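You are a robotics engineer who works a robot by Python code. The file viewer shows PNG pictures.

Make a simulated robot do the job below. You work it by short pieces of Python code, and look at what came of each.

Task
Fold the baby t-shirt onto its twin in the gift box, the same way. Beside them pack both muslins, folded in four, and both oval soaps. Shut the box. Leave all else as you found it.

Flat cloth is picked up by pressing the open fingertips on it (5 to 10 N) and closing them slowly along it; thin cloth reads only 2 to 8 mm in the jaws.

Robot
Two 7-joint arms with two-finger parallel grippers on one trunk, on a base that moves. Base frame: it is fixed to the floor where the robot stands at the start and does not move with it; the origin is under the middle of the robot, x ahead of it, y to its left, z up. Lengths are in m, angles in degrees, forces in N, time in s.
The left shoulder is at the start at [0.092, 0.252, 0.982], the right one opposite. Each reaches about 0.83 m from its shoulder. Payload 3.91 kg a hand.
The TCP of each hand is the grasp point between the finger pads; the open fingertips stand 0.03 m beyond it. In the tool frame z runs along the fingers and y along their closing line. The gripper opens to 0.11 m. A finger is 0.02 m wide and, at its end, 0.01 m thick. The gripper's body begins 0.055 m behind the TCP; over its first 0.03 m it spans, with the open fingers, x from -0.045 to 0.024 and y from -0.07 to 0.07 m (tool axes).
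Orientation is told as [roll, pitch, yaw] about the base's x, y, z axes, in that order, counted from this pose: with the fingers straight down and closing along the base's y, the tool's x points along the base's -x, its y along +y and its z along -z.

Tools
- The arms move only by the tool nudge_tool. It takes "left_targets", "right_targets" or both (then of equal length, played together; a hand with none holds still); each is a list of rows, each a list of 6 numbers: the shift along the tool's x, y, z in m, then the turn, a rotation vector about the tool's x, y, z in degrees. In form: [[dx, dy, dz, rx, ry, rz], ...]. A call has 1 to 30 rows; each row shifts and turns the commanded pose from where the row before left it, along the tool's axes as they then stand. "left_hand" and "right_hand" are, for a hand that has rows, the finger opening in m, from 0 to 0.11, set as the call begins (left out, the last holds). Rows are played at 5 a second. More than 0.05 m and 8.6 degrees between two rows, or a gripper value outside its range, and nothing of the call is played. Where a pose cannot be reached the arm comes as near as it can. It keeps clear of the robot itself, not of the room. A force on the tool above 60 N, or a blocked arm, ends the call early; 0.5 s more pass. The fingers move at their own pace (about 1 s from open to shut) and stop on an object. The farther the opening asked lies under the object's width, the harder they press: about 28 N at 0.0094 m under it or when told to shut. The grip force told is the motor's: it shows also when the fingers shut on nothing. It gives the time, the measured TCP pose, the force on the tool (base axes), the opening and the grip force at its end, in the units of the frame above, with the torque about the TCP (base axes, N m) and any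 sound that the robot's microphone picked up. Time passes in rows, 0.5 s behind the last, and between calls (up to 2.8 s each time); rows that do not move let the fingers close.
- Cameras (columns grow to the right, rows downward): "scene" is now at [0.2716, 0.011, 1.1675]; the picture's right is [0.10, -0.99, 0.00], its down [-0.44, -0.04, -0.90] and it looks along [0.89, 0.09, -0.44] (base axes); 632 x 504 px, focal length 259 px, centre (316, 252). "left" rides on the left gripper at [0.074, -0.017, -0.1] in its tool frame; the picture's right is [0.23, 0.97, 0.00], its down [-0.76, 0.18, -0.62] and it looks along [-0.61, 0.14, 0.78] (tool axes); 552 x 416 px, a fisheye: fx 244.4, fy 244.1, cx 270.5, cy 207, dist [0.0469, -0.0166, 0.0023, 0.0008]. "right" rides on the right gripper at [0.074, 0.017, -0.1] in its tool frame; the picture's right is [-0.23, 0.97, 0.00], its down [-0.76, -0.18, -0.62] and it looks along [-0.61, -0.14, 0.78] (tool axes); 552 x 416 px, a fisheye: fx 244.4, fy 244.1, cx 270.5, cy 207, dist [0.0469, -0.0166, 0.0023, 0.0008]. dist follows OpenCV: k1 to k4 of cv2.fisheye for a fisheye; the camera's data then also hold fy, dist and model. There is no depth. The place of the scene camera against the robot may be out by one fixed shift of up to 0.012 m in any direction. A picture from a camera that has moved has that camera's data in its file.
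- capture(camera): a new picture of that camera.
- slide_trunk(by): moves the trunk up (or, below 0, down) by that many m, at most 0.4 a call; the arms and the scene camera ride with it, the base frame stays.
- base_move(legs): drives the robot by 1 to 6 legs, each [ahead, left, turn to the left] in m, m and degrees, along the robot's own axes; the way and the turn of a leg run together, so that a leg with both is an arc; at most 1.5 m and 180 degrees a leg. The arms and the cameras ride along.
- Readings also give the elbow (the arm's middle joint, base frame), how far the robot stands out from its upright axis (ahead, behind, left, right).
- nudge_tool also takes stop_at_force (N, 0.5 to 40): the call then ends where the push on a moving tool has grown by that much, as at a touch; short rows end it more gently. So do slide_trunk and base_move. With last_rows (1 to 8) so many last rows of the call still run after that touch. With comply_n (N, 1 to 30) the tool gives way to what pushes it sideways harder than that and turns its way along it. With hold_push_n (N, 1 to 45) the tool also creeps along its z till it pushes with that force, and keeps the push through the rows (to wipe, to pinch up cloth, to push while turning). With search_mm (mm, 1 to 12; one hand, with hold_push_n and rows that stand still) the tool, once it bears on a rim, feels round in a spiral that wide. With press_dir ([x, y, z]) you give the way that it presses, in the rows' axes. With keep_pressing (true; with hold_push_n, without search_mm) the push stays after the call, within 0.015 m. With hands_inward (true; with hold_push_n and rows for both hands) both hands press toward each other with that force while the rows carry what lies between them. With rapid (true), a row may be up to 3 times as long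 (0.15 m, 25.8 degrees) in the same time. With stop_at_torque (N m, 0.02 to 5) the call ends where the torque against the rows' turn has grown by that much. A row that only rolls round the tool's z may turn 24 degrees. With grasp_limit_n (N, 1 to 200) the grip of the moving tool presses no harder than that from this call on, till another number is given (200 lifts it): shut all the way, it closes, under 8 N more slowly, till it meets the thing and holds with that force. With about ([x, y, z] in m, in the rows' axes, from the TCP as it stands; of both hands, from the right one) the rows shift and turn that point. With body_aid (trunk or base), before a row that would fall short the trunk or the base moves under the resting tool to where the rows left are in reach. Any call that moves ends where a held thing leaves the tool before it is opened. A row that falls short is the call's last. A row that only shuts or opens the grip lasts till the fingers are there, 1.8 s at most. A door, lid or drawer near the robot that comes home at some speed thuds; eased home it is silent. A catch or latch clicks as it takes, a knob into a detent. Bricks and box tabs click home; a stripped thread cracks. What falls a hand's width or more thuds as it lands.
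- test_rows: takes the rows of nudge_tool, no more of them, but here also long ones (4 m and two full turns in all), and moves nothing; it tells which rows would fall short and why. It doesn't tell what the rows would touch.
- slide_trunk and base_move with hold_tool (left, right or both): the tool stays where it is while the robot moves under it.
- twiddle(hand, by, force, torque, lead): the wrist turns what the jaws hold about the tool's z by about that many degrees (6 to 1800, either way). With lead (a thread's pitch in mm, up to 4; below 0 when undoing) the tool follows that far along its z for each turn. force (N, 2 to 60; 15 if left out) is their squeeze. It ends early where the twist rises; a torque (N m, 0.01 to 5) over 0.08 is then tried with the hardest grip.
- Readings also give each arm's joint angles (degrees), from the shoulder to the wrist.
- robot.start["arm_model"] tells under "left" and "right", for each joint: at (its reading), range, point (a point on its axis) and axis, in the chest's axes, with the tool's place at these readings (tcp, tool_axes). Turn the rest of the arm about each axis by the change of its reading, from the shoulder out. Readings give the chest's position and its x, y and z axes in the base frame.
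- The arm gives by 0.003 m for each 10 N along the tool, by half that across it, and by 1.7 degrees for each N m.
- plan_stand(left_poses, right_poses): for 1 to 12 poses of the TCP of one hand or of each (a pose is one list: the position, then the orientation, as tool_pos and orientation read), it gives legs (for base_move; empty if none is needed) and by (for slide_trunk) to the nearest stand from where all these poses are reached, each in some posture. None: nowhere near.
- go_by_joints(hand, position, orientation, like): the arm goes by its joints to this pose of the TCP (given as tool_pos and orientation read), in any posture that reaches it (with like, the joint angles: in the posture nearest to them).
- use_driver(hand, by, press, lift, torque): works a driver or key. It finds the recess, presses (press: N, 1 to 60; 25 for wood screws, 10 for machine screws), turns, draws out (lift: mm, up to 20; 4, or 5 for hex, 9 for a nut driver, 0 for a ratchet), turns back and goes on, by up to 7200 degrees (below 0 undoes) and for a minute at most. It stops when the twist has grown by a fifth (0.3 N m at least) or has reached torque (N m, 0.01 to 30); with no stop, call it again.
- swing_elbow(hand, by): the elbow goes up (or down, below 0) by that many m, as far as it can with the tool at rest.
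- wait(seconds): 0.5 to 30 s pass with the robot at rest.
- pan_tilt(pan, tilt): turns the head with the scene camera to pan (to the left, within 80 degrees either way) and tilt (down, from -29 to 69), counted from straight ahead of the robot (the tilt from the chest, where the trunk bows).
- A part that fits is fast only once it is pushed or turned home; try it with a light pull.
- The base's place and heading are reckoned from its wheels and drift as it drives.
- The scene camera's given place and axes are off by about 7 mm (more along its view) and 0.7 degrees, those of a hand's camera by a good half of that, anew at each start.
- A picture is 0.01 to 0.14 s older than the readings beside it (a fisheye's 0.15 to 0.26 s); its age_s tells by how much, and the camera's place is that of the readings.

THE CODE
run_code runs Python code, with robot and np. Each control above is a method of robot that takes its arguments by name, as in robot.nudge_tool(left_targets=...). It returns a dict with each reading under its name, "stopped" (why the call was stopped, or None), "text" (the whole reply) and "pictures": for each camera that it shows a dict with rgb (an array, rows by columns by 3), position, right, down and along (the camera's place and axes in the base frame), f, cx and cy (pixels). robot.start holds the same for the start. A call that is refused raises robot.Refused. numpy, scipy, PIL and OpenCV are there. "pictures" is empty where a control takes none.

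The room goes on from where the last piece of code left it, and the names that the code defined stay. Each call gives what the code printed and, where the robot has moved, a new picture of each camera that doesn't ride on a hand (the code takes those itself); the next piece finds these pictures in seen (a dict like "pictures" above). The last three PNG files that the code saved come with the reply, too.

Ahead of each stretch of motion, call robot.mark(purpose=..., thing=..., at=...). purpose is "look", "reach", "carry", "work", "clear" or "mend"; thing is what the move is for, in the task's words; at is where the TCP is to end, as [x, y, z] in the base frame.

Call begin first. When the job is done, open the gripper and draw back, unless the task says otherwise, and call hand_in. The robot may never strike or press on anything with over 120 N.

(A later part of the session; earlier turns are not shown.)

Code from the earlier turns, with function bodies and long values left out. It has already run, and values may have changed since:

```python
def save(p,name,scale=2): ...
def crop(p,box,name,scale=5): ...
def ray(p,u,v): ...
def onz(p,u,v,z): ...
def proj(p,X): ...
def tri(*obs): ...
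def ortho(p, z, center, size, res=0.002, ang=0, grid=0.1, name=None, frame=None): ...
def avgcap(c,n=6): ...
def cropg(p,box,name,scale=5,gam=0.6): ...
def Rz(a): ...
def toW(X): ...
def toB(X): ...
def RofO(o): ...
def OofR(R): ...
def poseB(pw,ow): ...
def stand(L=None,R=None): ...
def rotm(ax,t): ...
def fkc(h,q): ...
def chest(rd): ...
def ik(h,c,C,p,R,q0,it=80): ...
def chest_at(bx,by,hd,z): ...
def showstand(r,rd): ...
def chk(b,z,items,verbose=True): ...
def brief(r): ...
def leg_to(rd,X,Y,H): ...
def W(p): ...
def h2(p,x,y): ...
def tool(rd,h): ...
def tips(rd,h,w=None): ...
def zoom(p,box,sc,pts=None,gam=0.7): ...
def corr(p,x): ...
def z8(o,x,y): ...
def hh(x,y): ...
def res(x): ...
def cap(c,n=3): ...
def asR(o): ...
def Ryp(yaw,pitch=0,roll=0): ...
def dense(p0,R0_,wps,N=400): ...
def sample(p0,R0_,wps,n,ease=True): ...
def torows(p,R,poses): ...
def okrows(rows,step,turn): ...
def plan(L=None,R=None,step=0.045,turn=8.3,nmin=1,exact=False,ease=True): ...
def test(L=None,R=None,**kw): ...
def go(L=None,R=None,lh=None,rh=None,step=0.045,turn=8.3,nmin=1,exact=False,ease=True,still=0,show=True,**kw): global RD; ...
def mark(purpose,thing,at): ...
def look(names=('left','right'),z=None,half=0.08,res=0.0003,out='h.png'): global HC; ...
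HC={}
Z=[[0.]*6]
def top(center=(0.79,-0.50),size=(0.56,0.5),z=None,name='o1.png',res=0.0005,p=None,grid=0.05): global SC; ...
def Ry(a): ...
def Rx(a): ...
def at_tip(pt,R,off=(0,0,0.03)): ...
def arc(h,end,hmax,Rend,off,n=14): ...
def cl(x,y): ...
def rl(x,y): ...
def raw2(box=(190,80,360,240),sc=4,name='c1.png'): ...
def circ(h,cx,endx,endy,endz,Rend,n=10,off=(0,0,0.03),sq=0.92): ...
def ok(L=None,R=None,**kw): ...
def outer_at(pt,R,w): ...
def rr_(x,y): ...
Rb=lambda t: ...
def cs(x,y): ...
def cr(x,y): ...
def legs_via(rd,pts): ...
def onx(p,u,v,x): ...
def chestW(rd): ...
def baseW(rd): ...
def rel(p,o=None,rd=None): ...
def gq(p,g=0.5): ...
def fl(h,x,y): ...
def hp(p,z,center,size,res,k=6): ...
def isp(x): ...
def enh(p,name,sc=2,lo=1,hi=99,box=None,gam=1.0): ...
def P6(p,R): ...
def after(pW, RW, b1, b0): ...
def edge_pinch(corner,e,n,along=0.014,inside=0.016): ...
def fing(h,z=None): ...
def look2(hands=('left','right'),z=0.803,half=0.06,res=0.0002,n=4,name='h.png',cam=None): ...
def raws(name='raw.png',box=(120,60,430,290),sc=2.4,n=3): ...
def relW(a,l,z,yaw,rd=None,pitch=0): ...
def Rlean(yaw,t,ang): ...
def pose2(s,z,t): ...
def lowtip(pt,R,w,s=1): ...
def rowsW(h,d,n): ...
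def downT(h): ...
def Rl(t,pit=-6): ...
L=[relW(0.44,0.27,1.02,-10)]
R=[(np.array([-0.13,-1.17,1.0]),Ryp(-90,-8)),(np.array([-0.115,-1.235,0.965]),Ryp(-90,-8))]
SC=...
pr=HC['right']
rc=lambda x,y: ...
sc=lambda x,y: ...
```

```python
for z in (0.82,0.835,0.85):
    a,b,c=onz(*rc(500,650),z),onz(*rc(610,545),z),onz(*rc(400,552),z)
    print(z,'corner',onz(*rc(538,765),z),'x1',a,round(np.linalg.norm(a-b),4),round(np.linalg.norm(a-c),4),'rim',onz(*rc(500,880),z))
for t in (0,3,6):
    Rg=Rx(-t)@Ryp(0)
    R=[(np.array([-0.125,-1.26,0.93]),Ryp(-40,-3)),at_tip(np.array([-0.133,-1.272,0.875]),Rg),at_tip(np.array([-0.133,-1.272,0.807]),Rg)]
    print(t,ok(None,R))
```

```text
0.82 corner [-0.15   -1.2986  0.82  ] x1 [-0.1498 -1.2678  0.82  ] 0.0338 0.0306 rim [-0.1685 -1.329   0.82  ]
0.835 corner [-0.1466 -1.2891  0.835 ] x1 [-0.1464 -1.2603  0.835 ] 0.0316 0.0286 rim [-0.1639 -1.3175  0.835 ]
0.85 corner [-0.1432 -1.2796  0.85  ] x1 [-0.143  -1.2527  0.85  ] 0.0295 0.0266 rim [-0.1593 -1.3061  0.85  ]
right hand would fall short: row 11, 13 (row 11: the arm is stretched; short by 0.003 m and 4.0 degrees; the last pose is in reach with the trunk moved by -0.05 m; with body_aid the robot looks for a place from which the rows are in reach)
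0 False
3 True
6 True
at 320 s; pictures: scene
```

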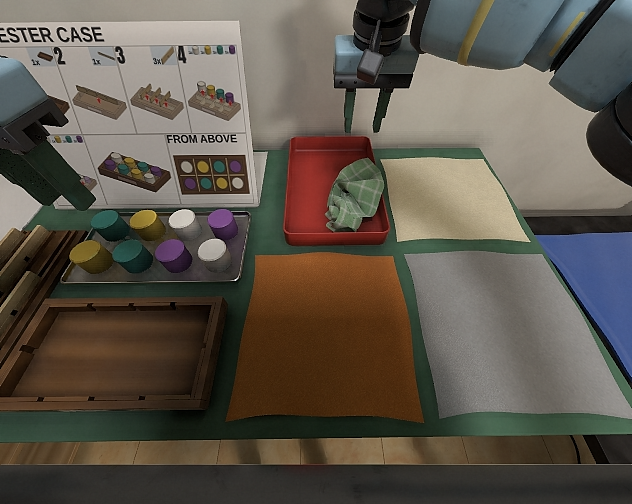

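```python
Rg=Rx(-4)@Ryp(0); pr_old=HC['right']
R=[(np.array([-0.125,-1.26,0.93]),Ryp(-40,-3)),at_tip(np.array([-0.136,-1.270,0.868]),Rg)]
mark('reach','green muslin',[-0.136,-1.268,0.84])
RD=go(None,R,rh=0.046)
HC['right']=cap('right',8); SC=cap('scene',6)
enh(HC['right'],'r.png',sc=4,box=(120,20,440,260),gam=0.9); enh(SC,'s.png',sc=10,box=(300,120,410,250))
look2(hands=('right',),z=0.843,half=0.08,res=0.0002)
```

```text
l W[ 0.2435 -0.9958  1.0196] o[  0.3   0.2 -99.8] F[-0.1 -0.4 -0.1] w 0.0336 f 0.1
r W[-0.1355 -1.2678  0.8977] o[-4.1 -0.1 -0.2] F[ 0.6 -0.2  0. ] w 0.0456 f 0.1
t 323.4 base W[-0.0263 -0.5607] -89.6 chest z 1.056 stopped: None
right joints allow a turn about the tool's z of: [230.0, -110.0]
at 323 s; pictures: scene, r.png, s.png, h.png
```

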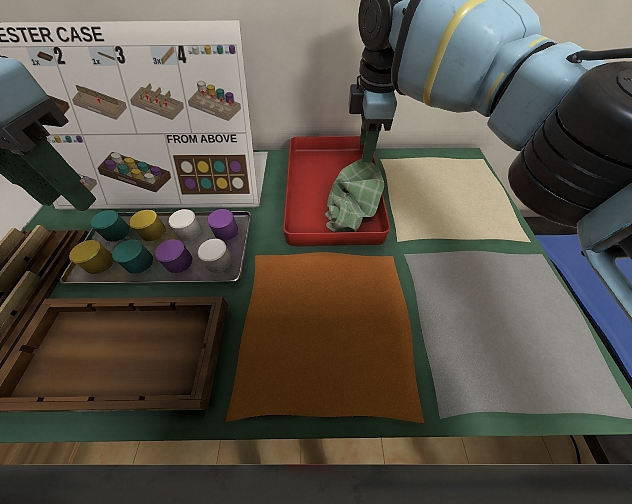

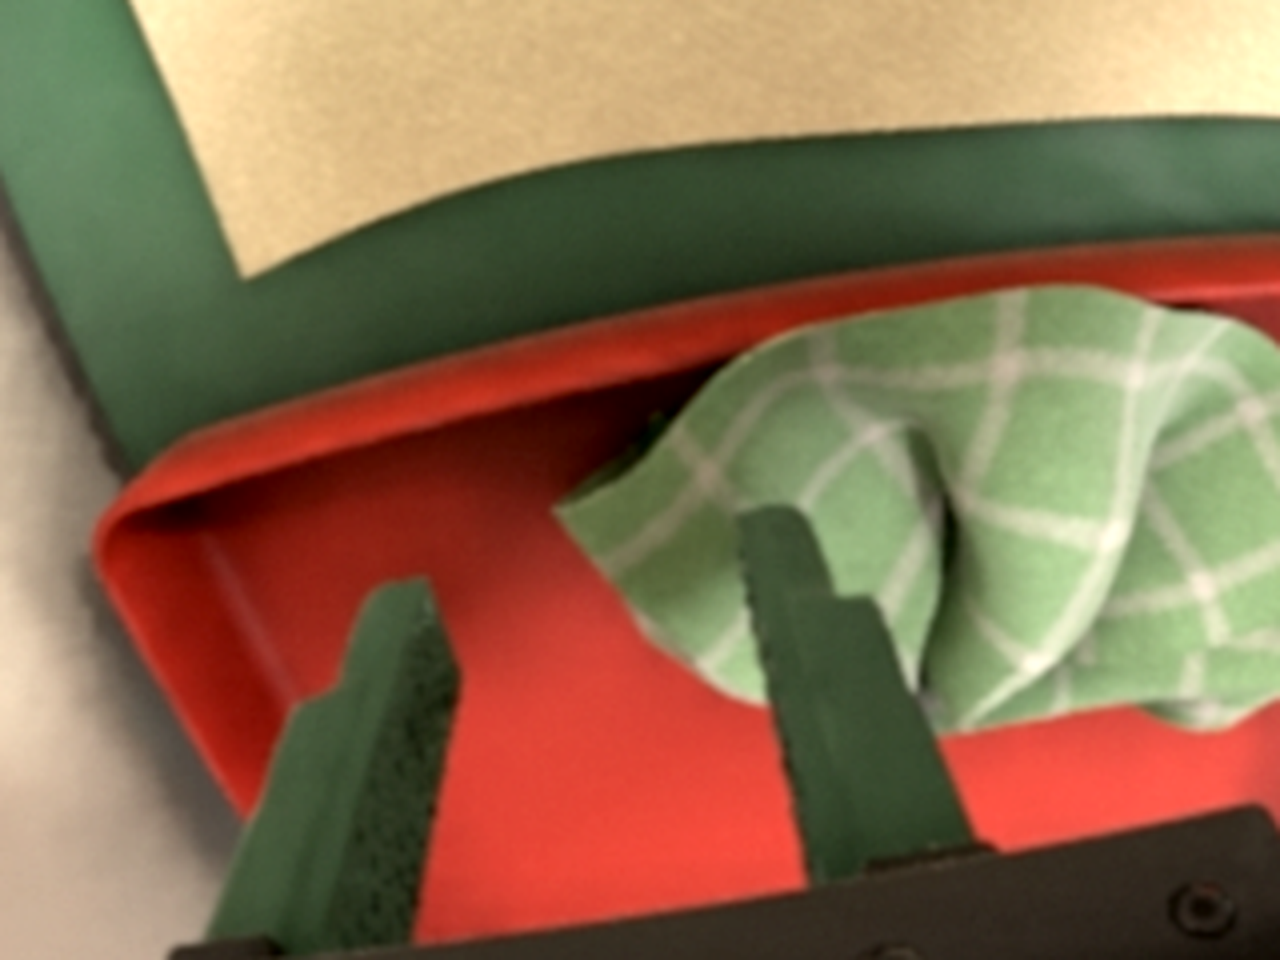

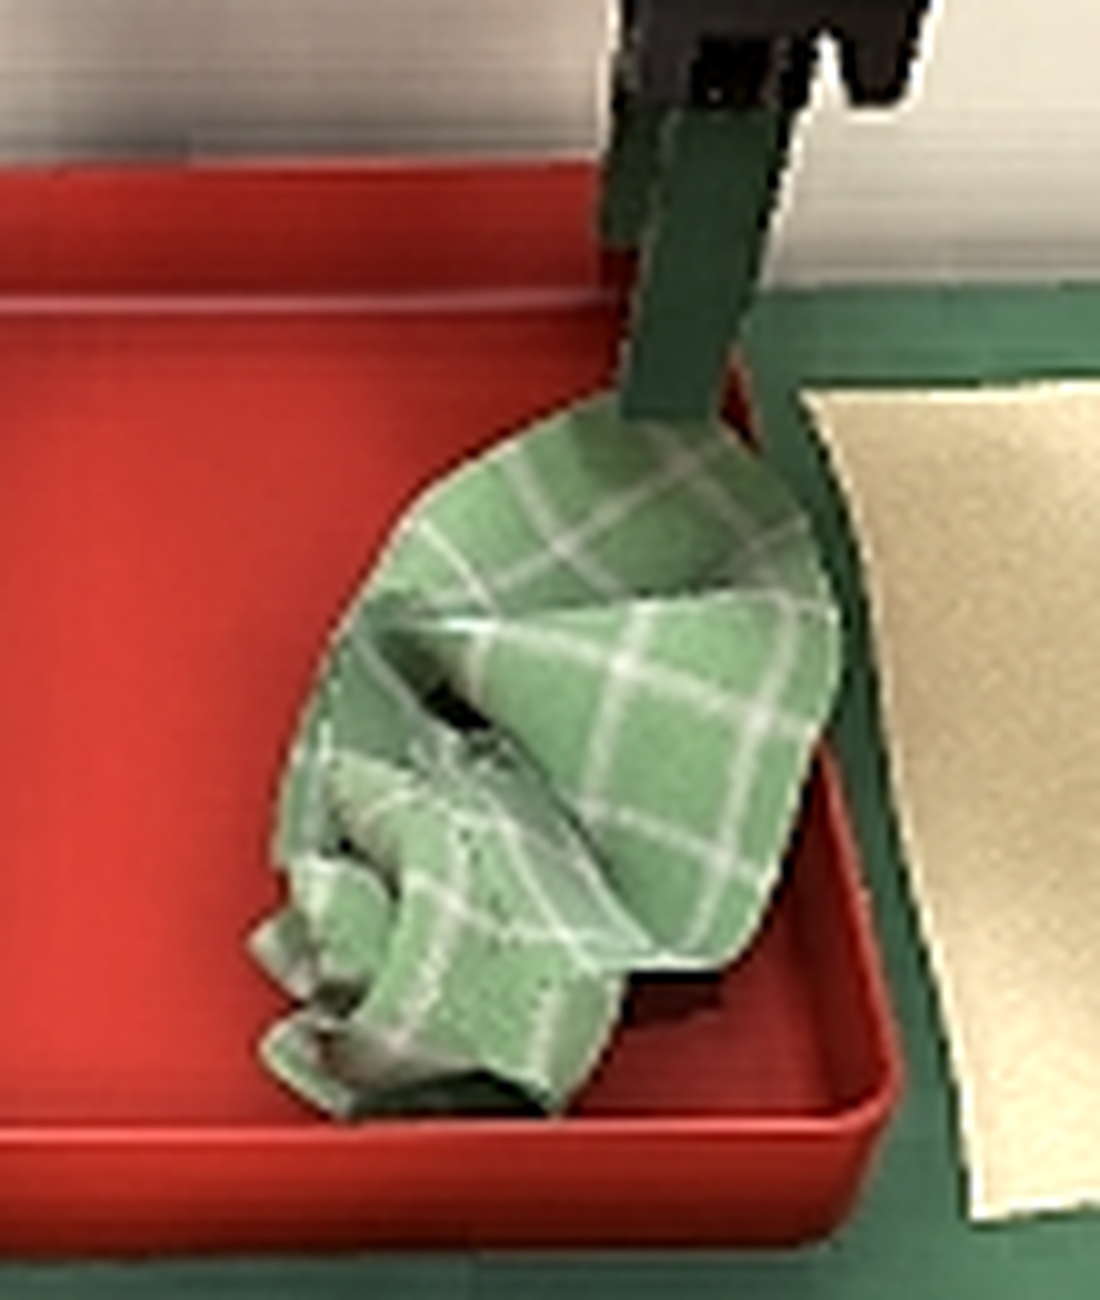

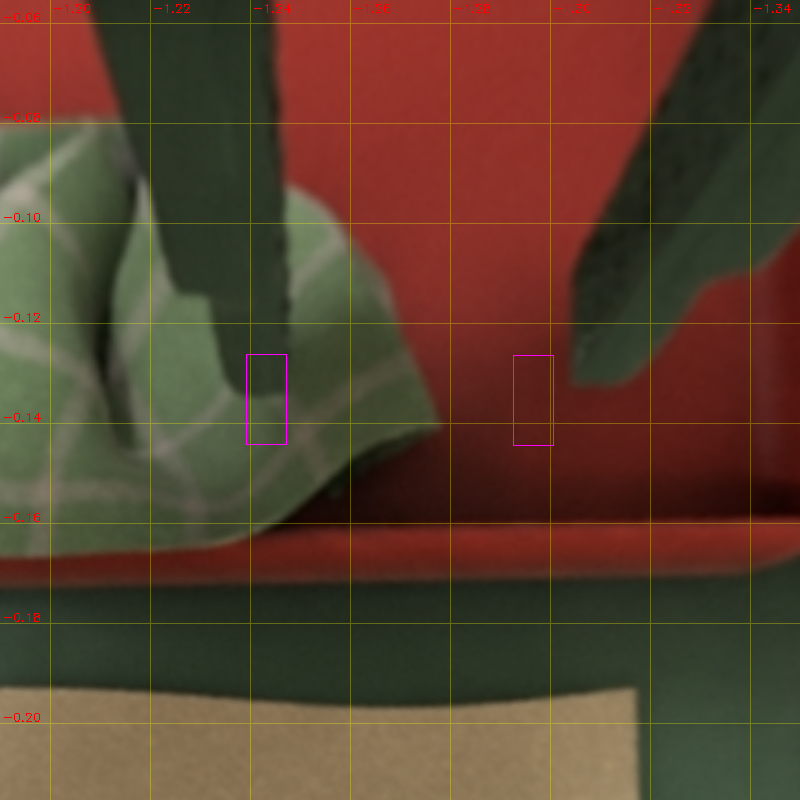

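```python
pr=HC['right']; rn=lambda x,y:(pr,120+x/4,20+y/4); ro=lambda x,y:(pr_old,140+x/5,y/5)
print('corner',tri(rn(553,510),ro(538,765)),'x1',tri(rn(707,475),ro(500,650)))
RD=go(None,[at_tip(np.array([-0.136,-1.272,0.824]),Rg)],step=0.015,rh=0.042)
HC['right']=cap('right',8); SC=cap('scene',6)
enh(HC['right'],'r.png',sc=4,box=(120,20,440,260),gam=0.8); enh(SC,'s.png',sc=10,box=(300,120,410,250))
```

```text
corner (array([-0.1433, -1.2768,  0.8521]), [0.0014, 0.0014]) x1 (array([-0.1437, -1.2514,  0.85  ]), [0.0015, 0.0015])
l W[ 0.2434 -0.9958  1.0196] o[  0.3   0.2 -99.9] F[ 0.  -0.1  0.1] w 0.0336 f 0.0
r W[-0.1363 -1.2702  0.854 ] o[-4.1  0.  -0.1] F[ 0.3  0.7 -0.3] w 0.0416 f 0.1
t 324.7 base W[-0.0263 -0.5607] -89.6 chest z 1.056 stopped: None
right joints allow a turn about the tool's z of: [230.0, -110.0]
at 325 s; pictures: scene, r.png, s.png
```

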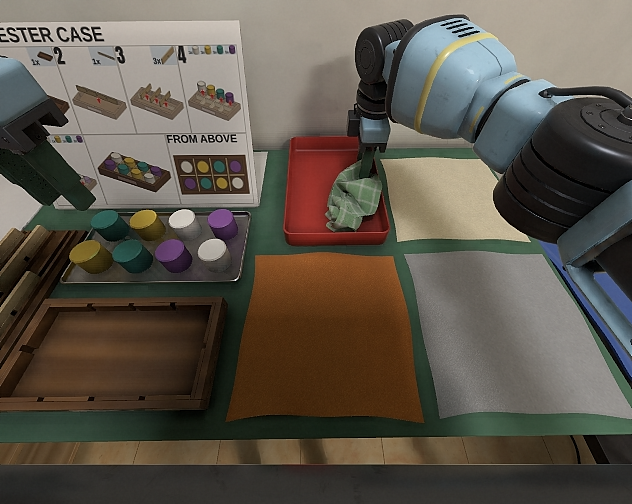

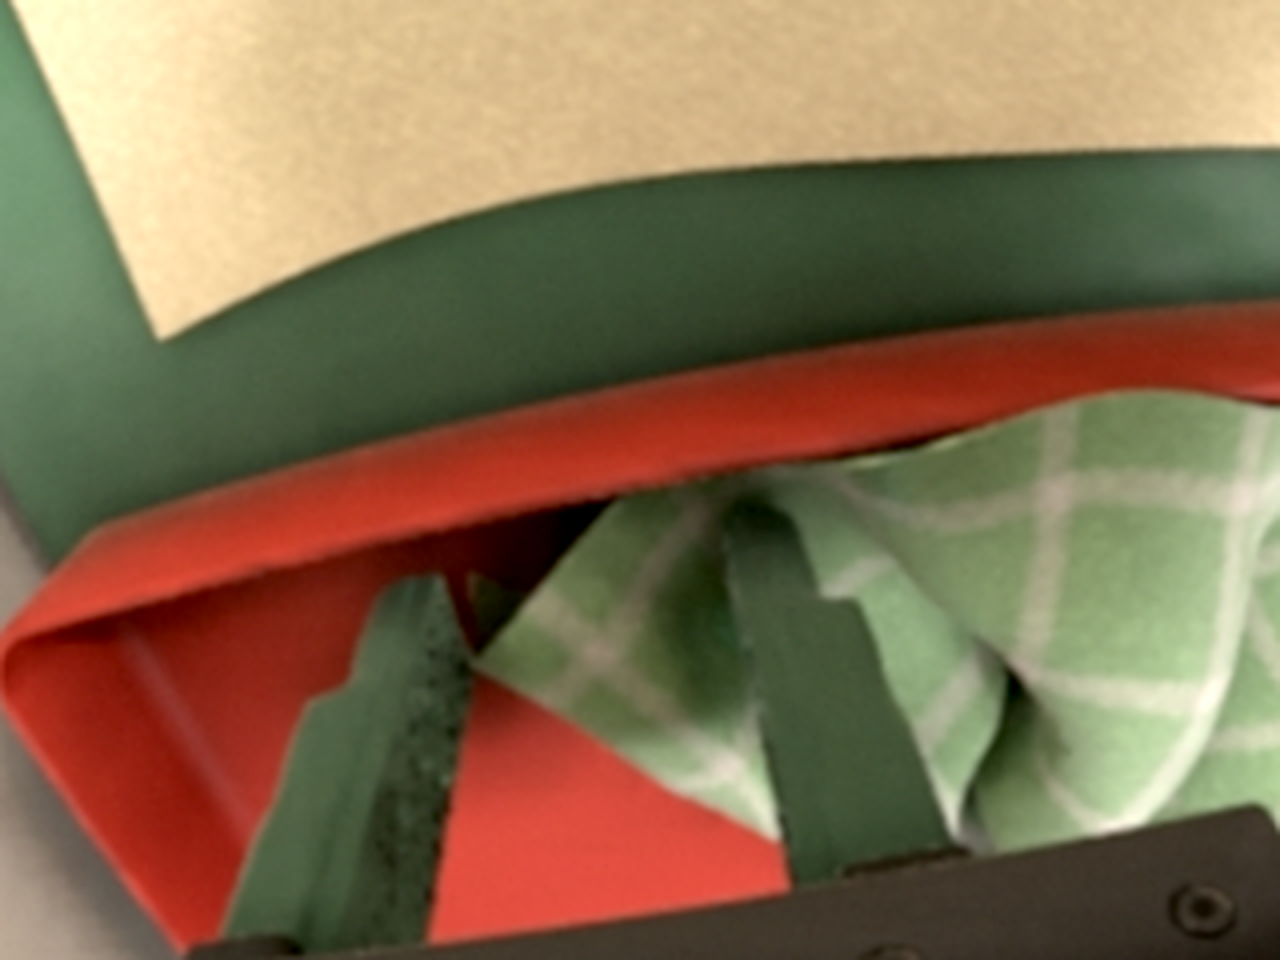

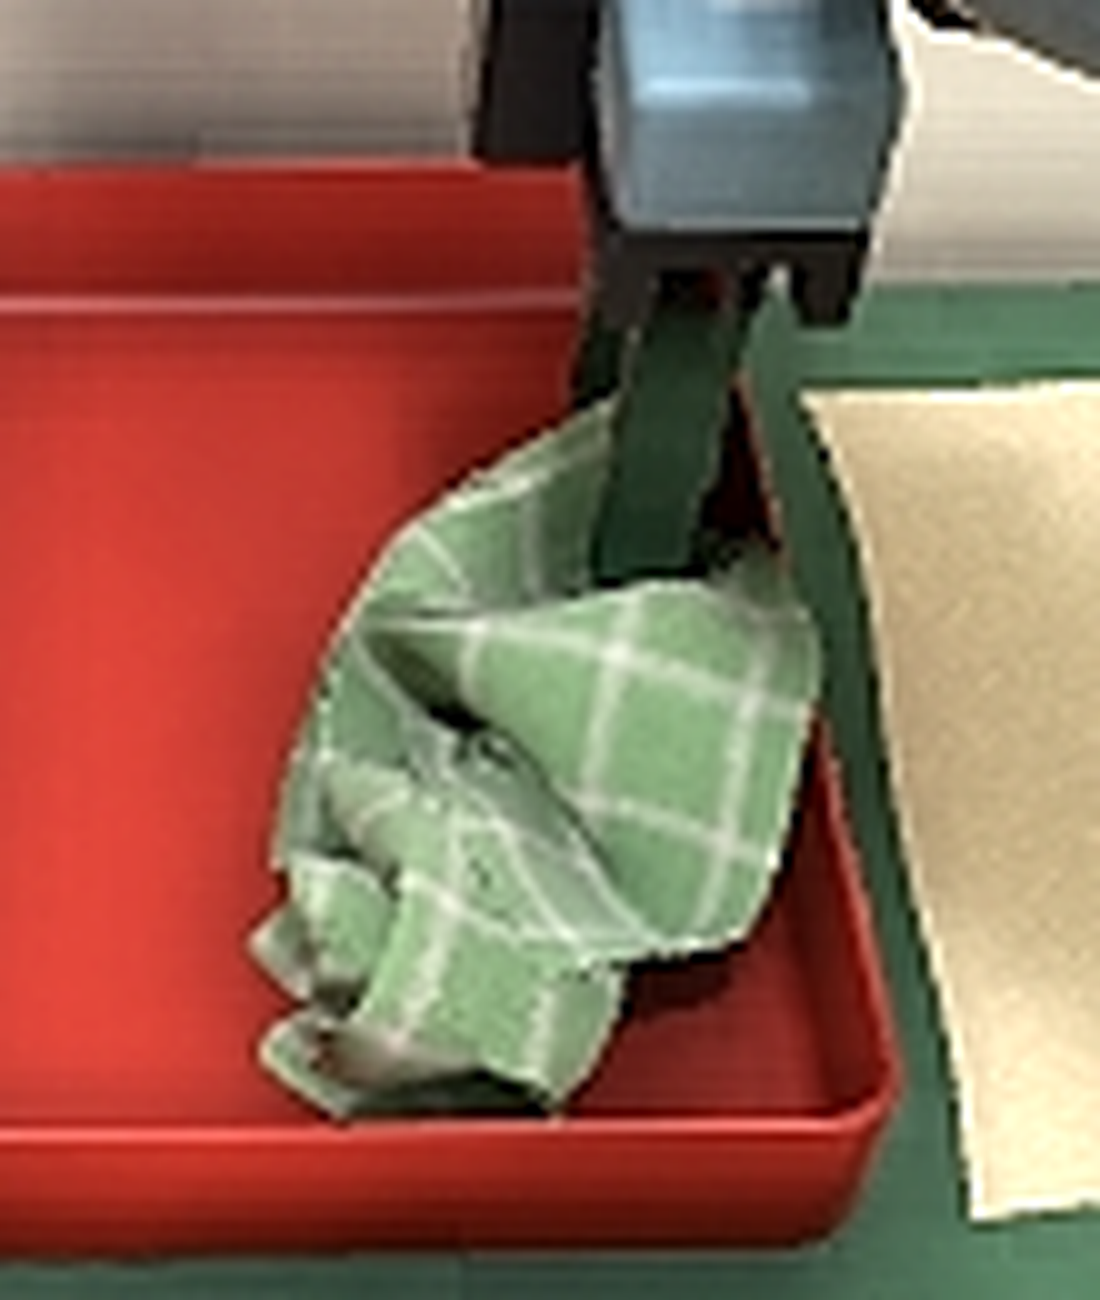

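```python
RD=robot.nudge_tool(right_targets=Z+rowsW('right',[0,0.016,0],3)+Z*2,right_hand=0,grasp_limit_n=20); brief(RD)
HC['right']=cap('right',4); enh(HC['right'],'r.png',sc=4,box=(120,20,440,260),gam=0.8)
if RD['right_grip_width']>0.0006:
    mark('carry','green muslin',[-0.10,-1.2,0.96])
    R=[at_tip(np.array([-0.125,-1.245,0.87]),Rg),at_tip(np.array([-0.10,-1.20,0.95]),Rx(-3)@Ryp(0))]
    RD=go(None,R,step=0.025)
    SC=cap('scene',4); save(SC,'s.png'); HC['right']=cap('right',4); save(HC['right'],'c1.png')
```

```text
l W[ 0.2436 -0.9959  1.0195] o[  0.3   0.2 -99.8] F[ 0.1 -0.2 -0.1] w 0.0336 f 0.2
r W[-0.1358 -1.2541  0.8541] o[-4.2 -0.1 -0.1] F[ 0.4  0.4 -0.3] w 0.0023 f 16.8
t 327.2 base W[-0.0263 -0.5607] -89.6 chest z 1.056 stopped: None
right joints allow a turn about the tool's z of: [220.0, -110.0]
l W[ 0.2435 -0.9958  1.0195] o[  0.3   0.2 -99.8] F[ 0.1  0.1 -0.1] w 0.0336 f 0.1
r W[-0.1002 -1.1984  0.9803] o[-2.7 -0.1  0.4] F[-0.   0.3 -0.3] w 0.0023 f 16.7
t 329.3 base W[-0.0263 -0.5607] -89.6 chest z 1.056 stopped: None
right joints allow a turn about the tool's z of: [210.0, -130.0]
at 329 s; pictures: scene, r.png, s.png, c1.png
```

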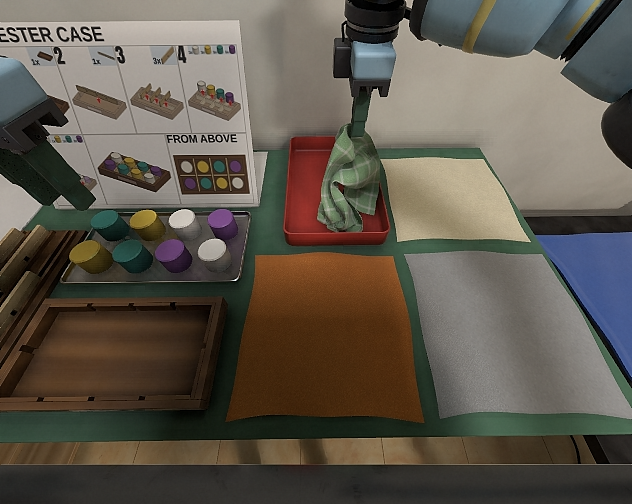

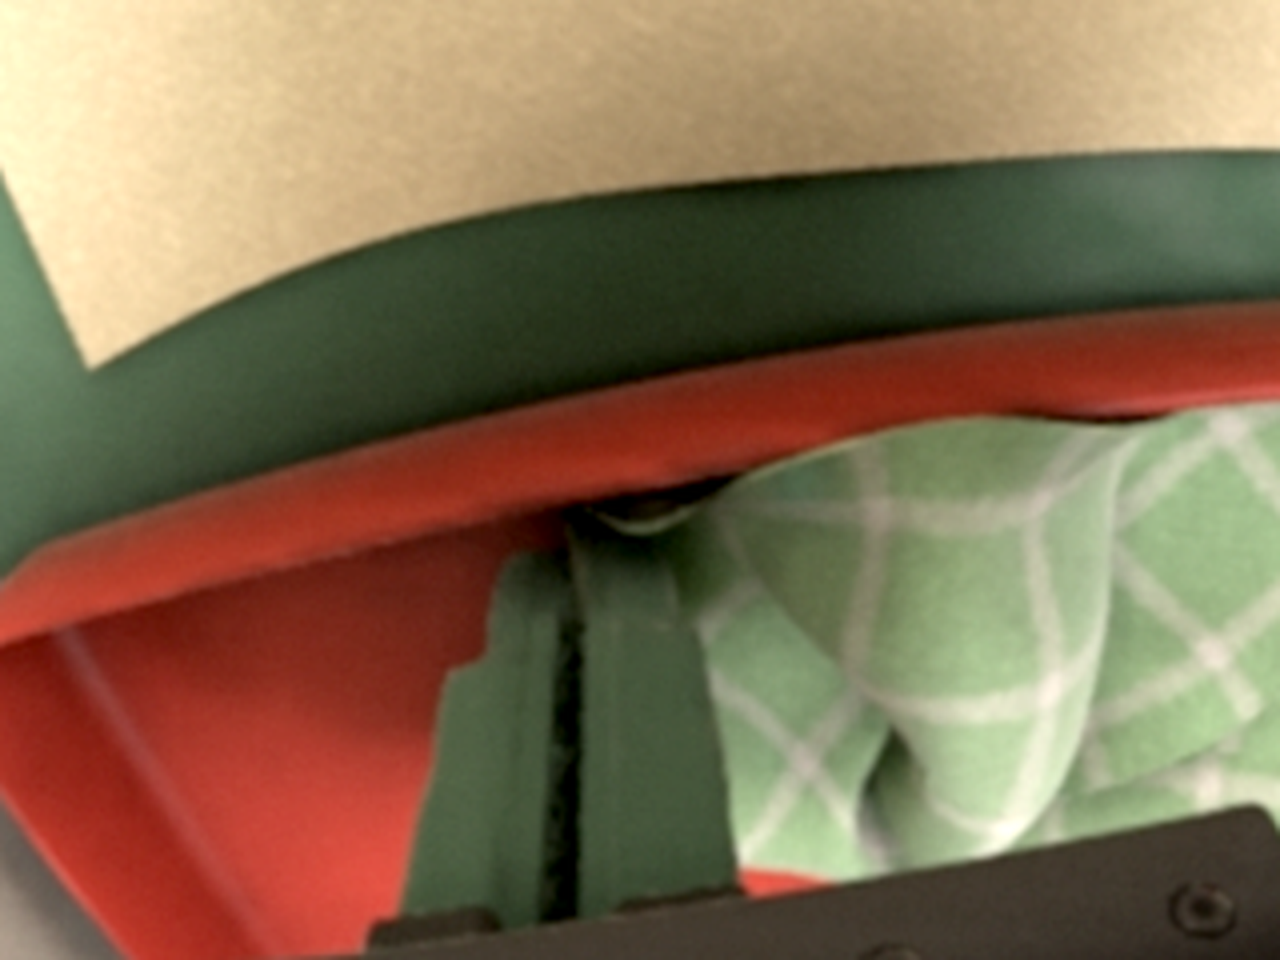

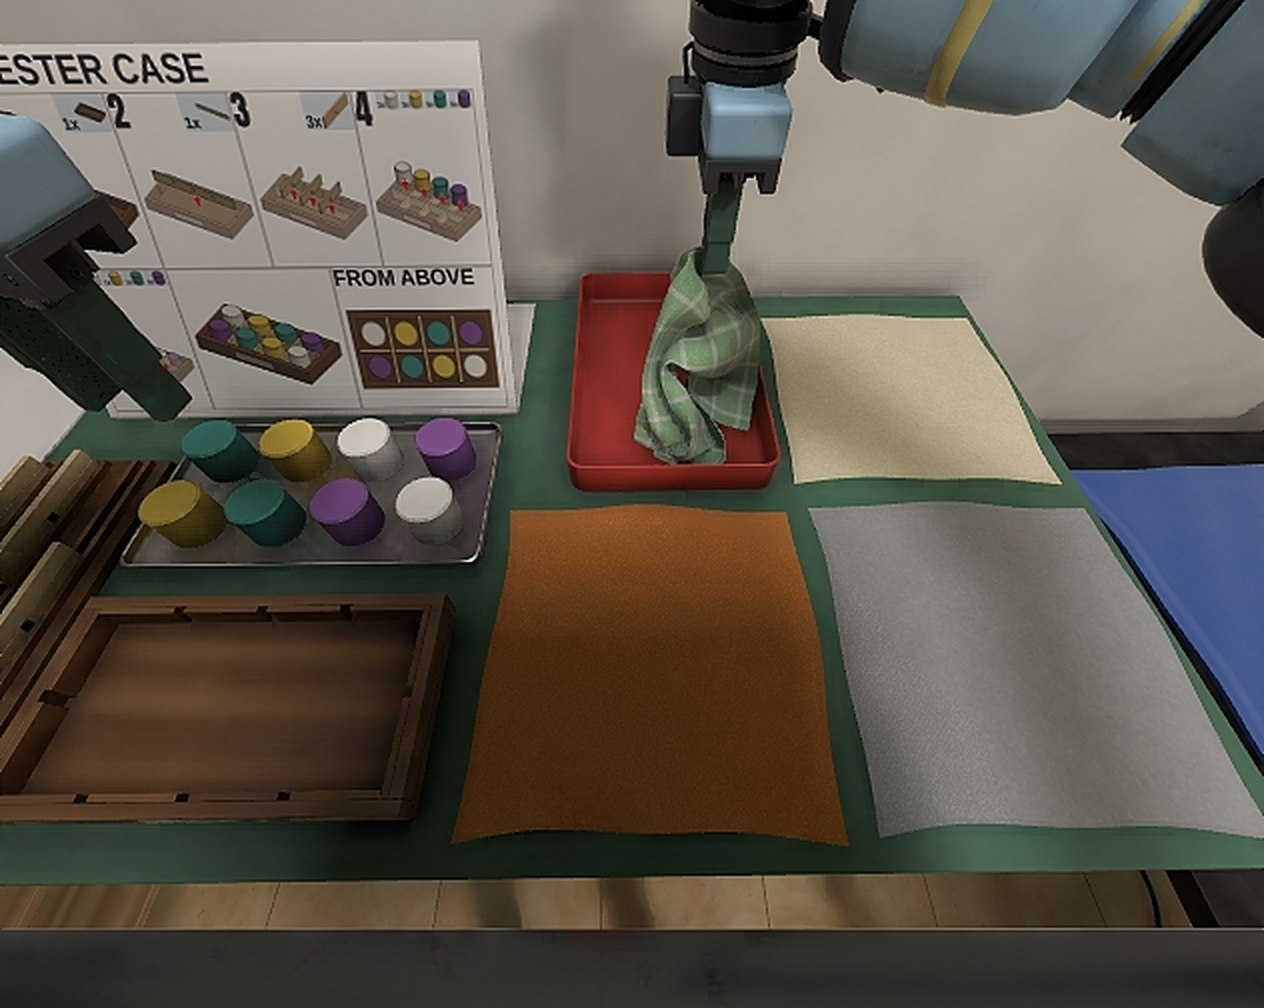

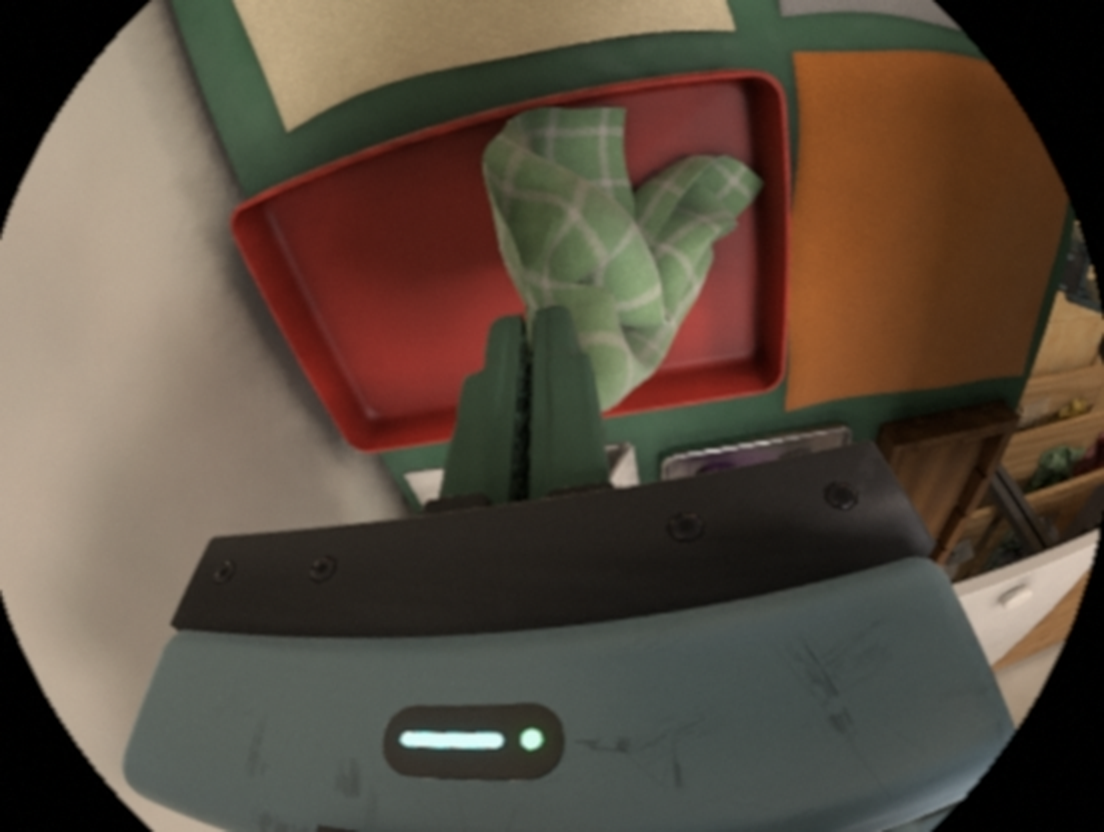

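```python
R=[at_tip(np.array([-0.09,-1.185,1.08]),Rx(-15)@Ryp(0)),at_tip(np.array([-0.09,-1.17,1.18]),Rx(-32)@Ryp(0)),at_tip(np.array([-0.10,-1.14,1.225]),Rx(-42)@Ryp(0))]
if ok(None,R):
    RD=go(None,R,step=0.035)
    SC=cap('scene',4); save(SC,'s.png'); HC['right']=cap('right',4); save(HC['right'],'r.png'); HC['left']=cap('left',4); save(HC['left'],'l.png')
```

```text
l W[ 0.2435 -0.996   1.0194] o[  0.3   0.2 -99.9] F[ 0.1 -0.1  0.1] w 0.0336 f 0.0
r W[-0.0993 -1.1205  1.247 ] o[-41.8   0.   -0.1] F[0.6 0.6 0.2] w 0.0023 f 16.9
t 332.0 base W[-0.0263 -0.5607] -89.6 chest z 1.055 stopped: None
right joints allow a turn about the tool's z of: [200.0, -140.0]
at 335 s; pictures: scene, s.png, r.png, l.png
```

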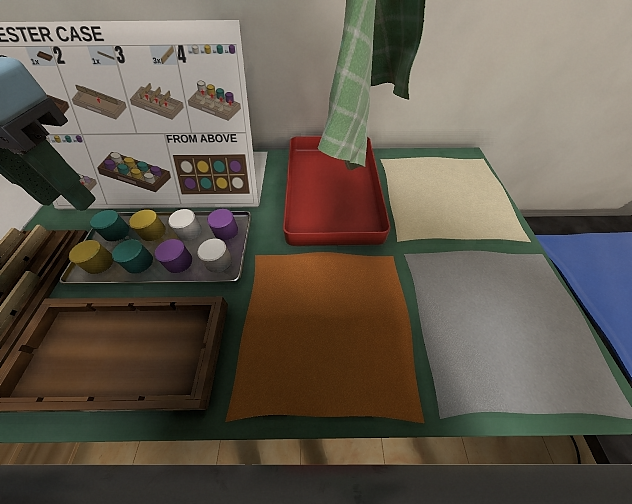

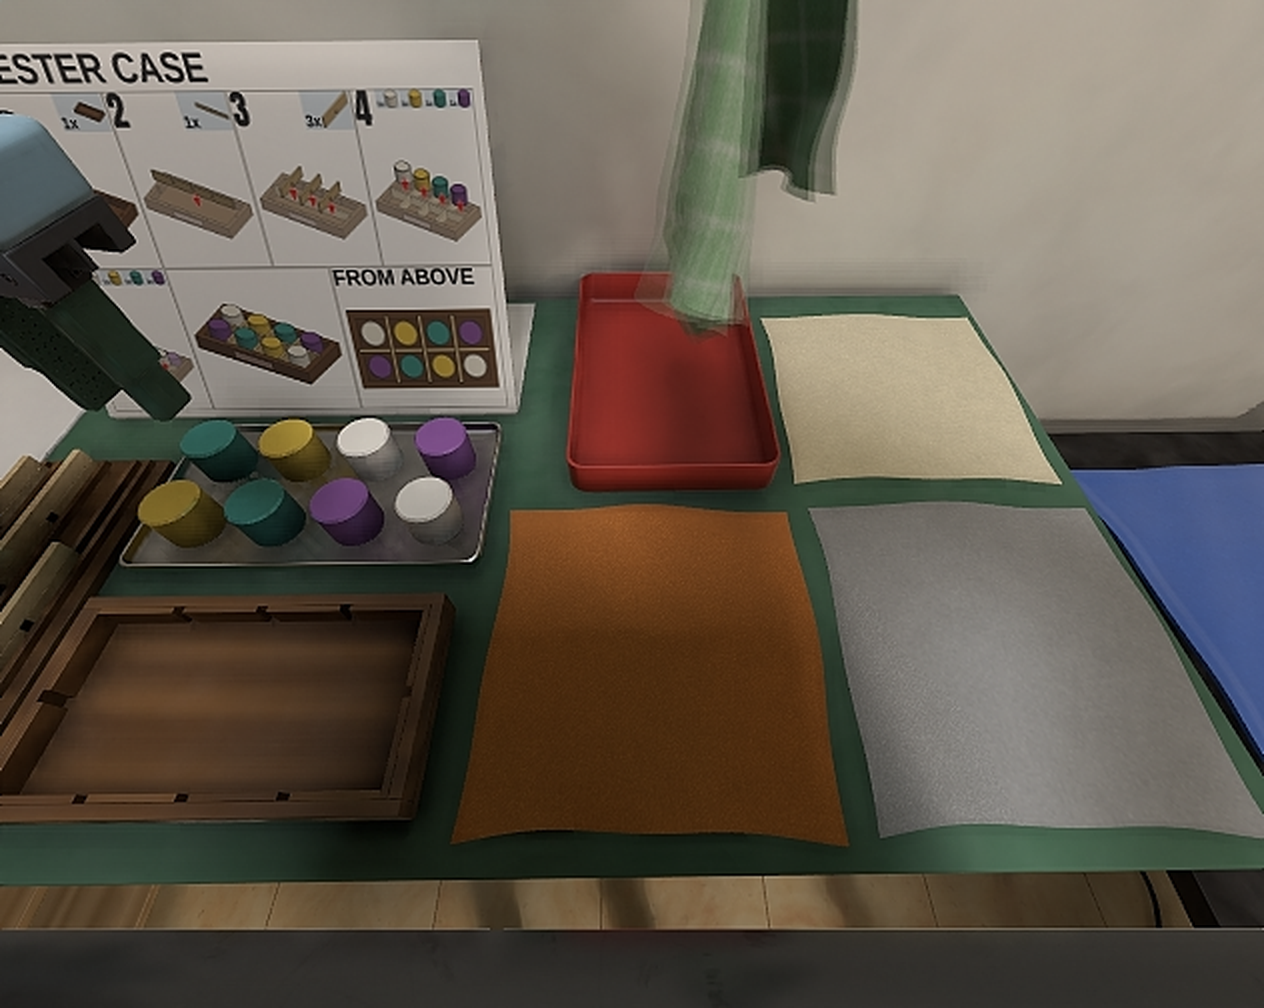

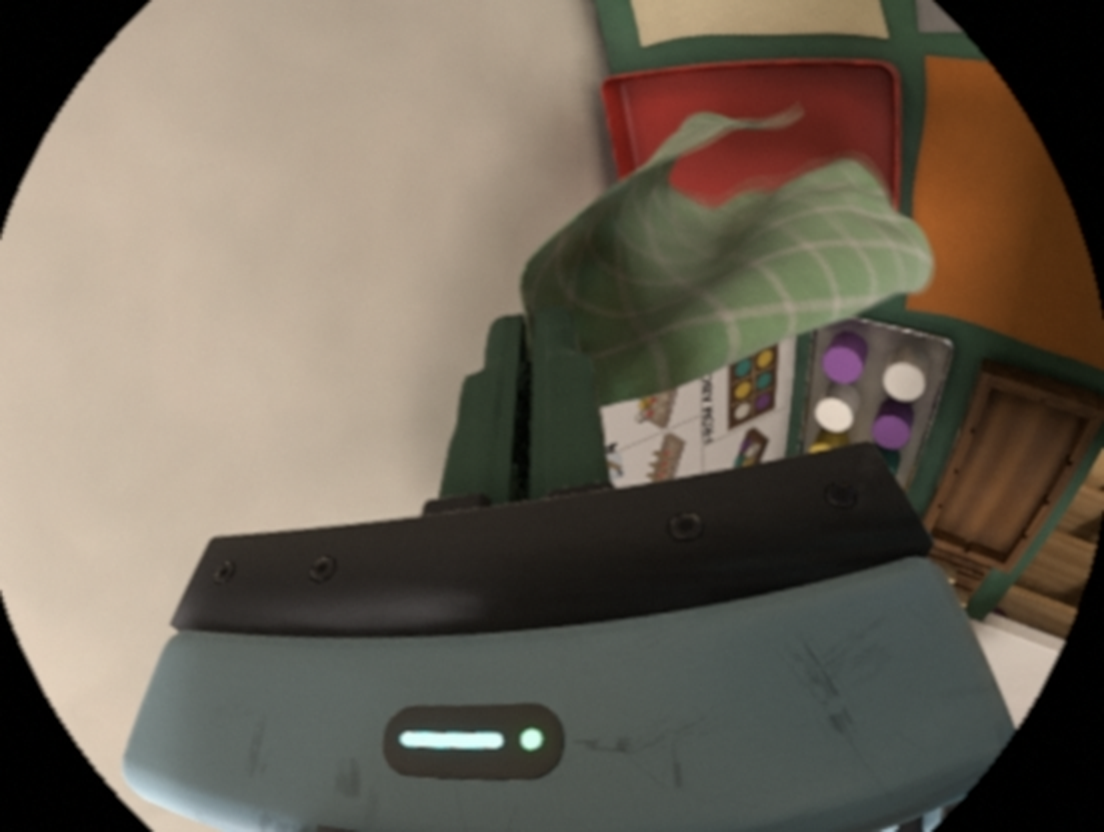

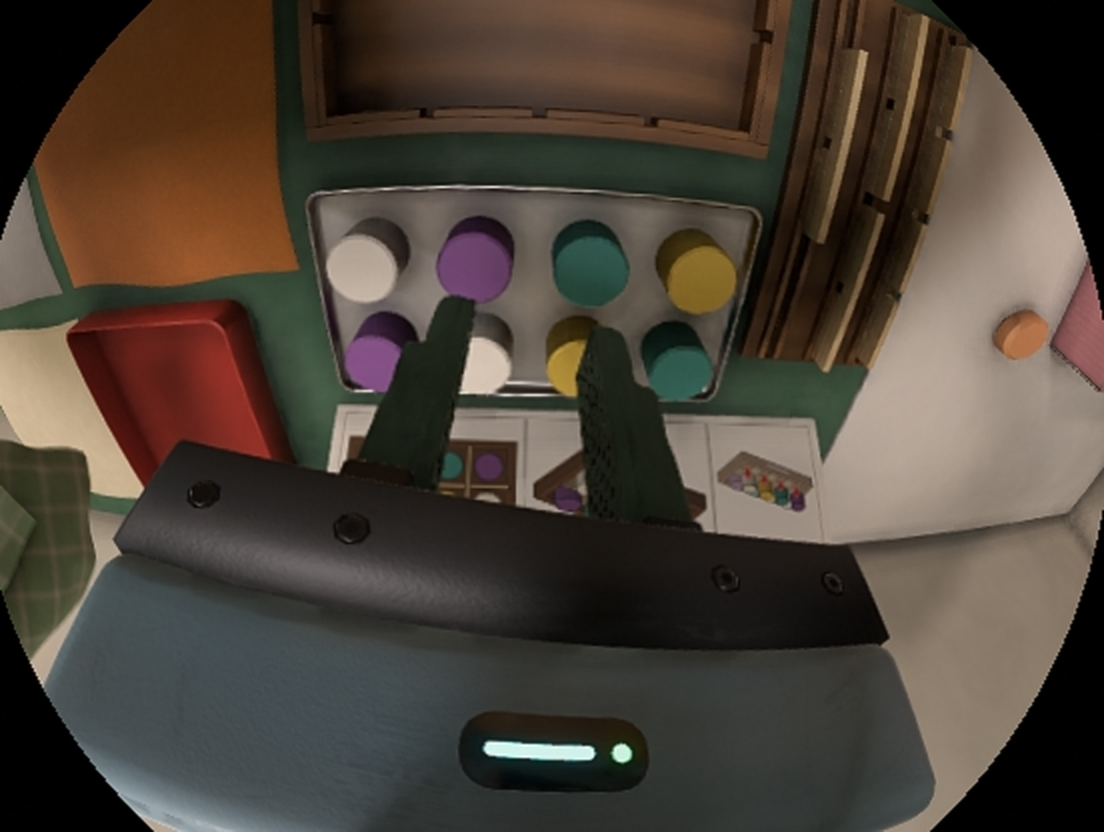

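```python
mark('carry','green muslin',[0.78,-0.52,1.24])
RD=robot.base_move(legs=legs_via(RD,[(0.02,-0.43,-55),(0.22,-0.45,0)])); brief(RD)
RD=robot.wait(seconds=1.0)
SC=cap('scene',1); save(SC,'s.png'); HC['right']=cap('right',1); save(HC['right'],'r.png'); HC['left']=cap('left',1); save(HC['left'],'l.png')
```

```text
l W[ 0.6684 -0.1953  1.0199] o[  0.3   0.2 -11.9] F[0.2 0.1 0.2] w 0.0336 f 0.0
r W[ 0.7802 -0.5416  1.2478] o[-42.2   0.   87.8] F[-0.3 -0.   0.2] w 0.0023 f 16.6
t 340.2 base W[ 0.2209 -0.4507] -1.8 chest z 1.055 stopped: None
at 343 s; pictures: scene, s.png, r.png, l.png
```

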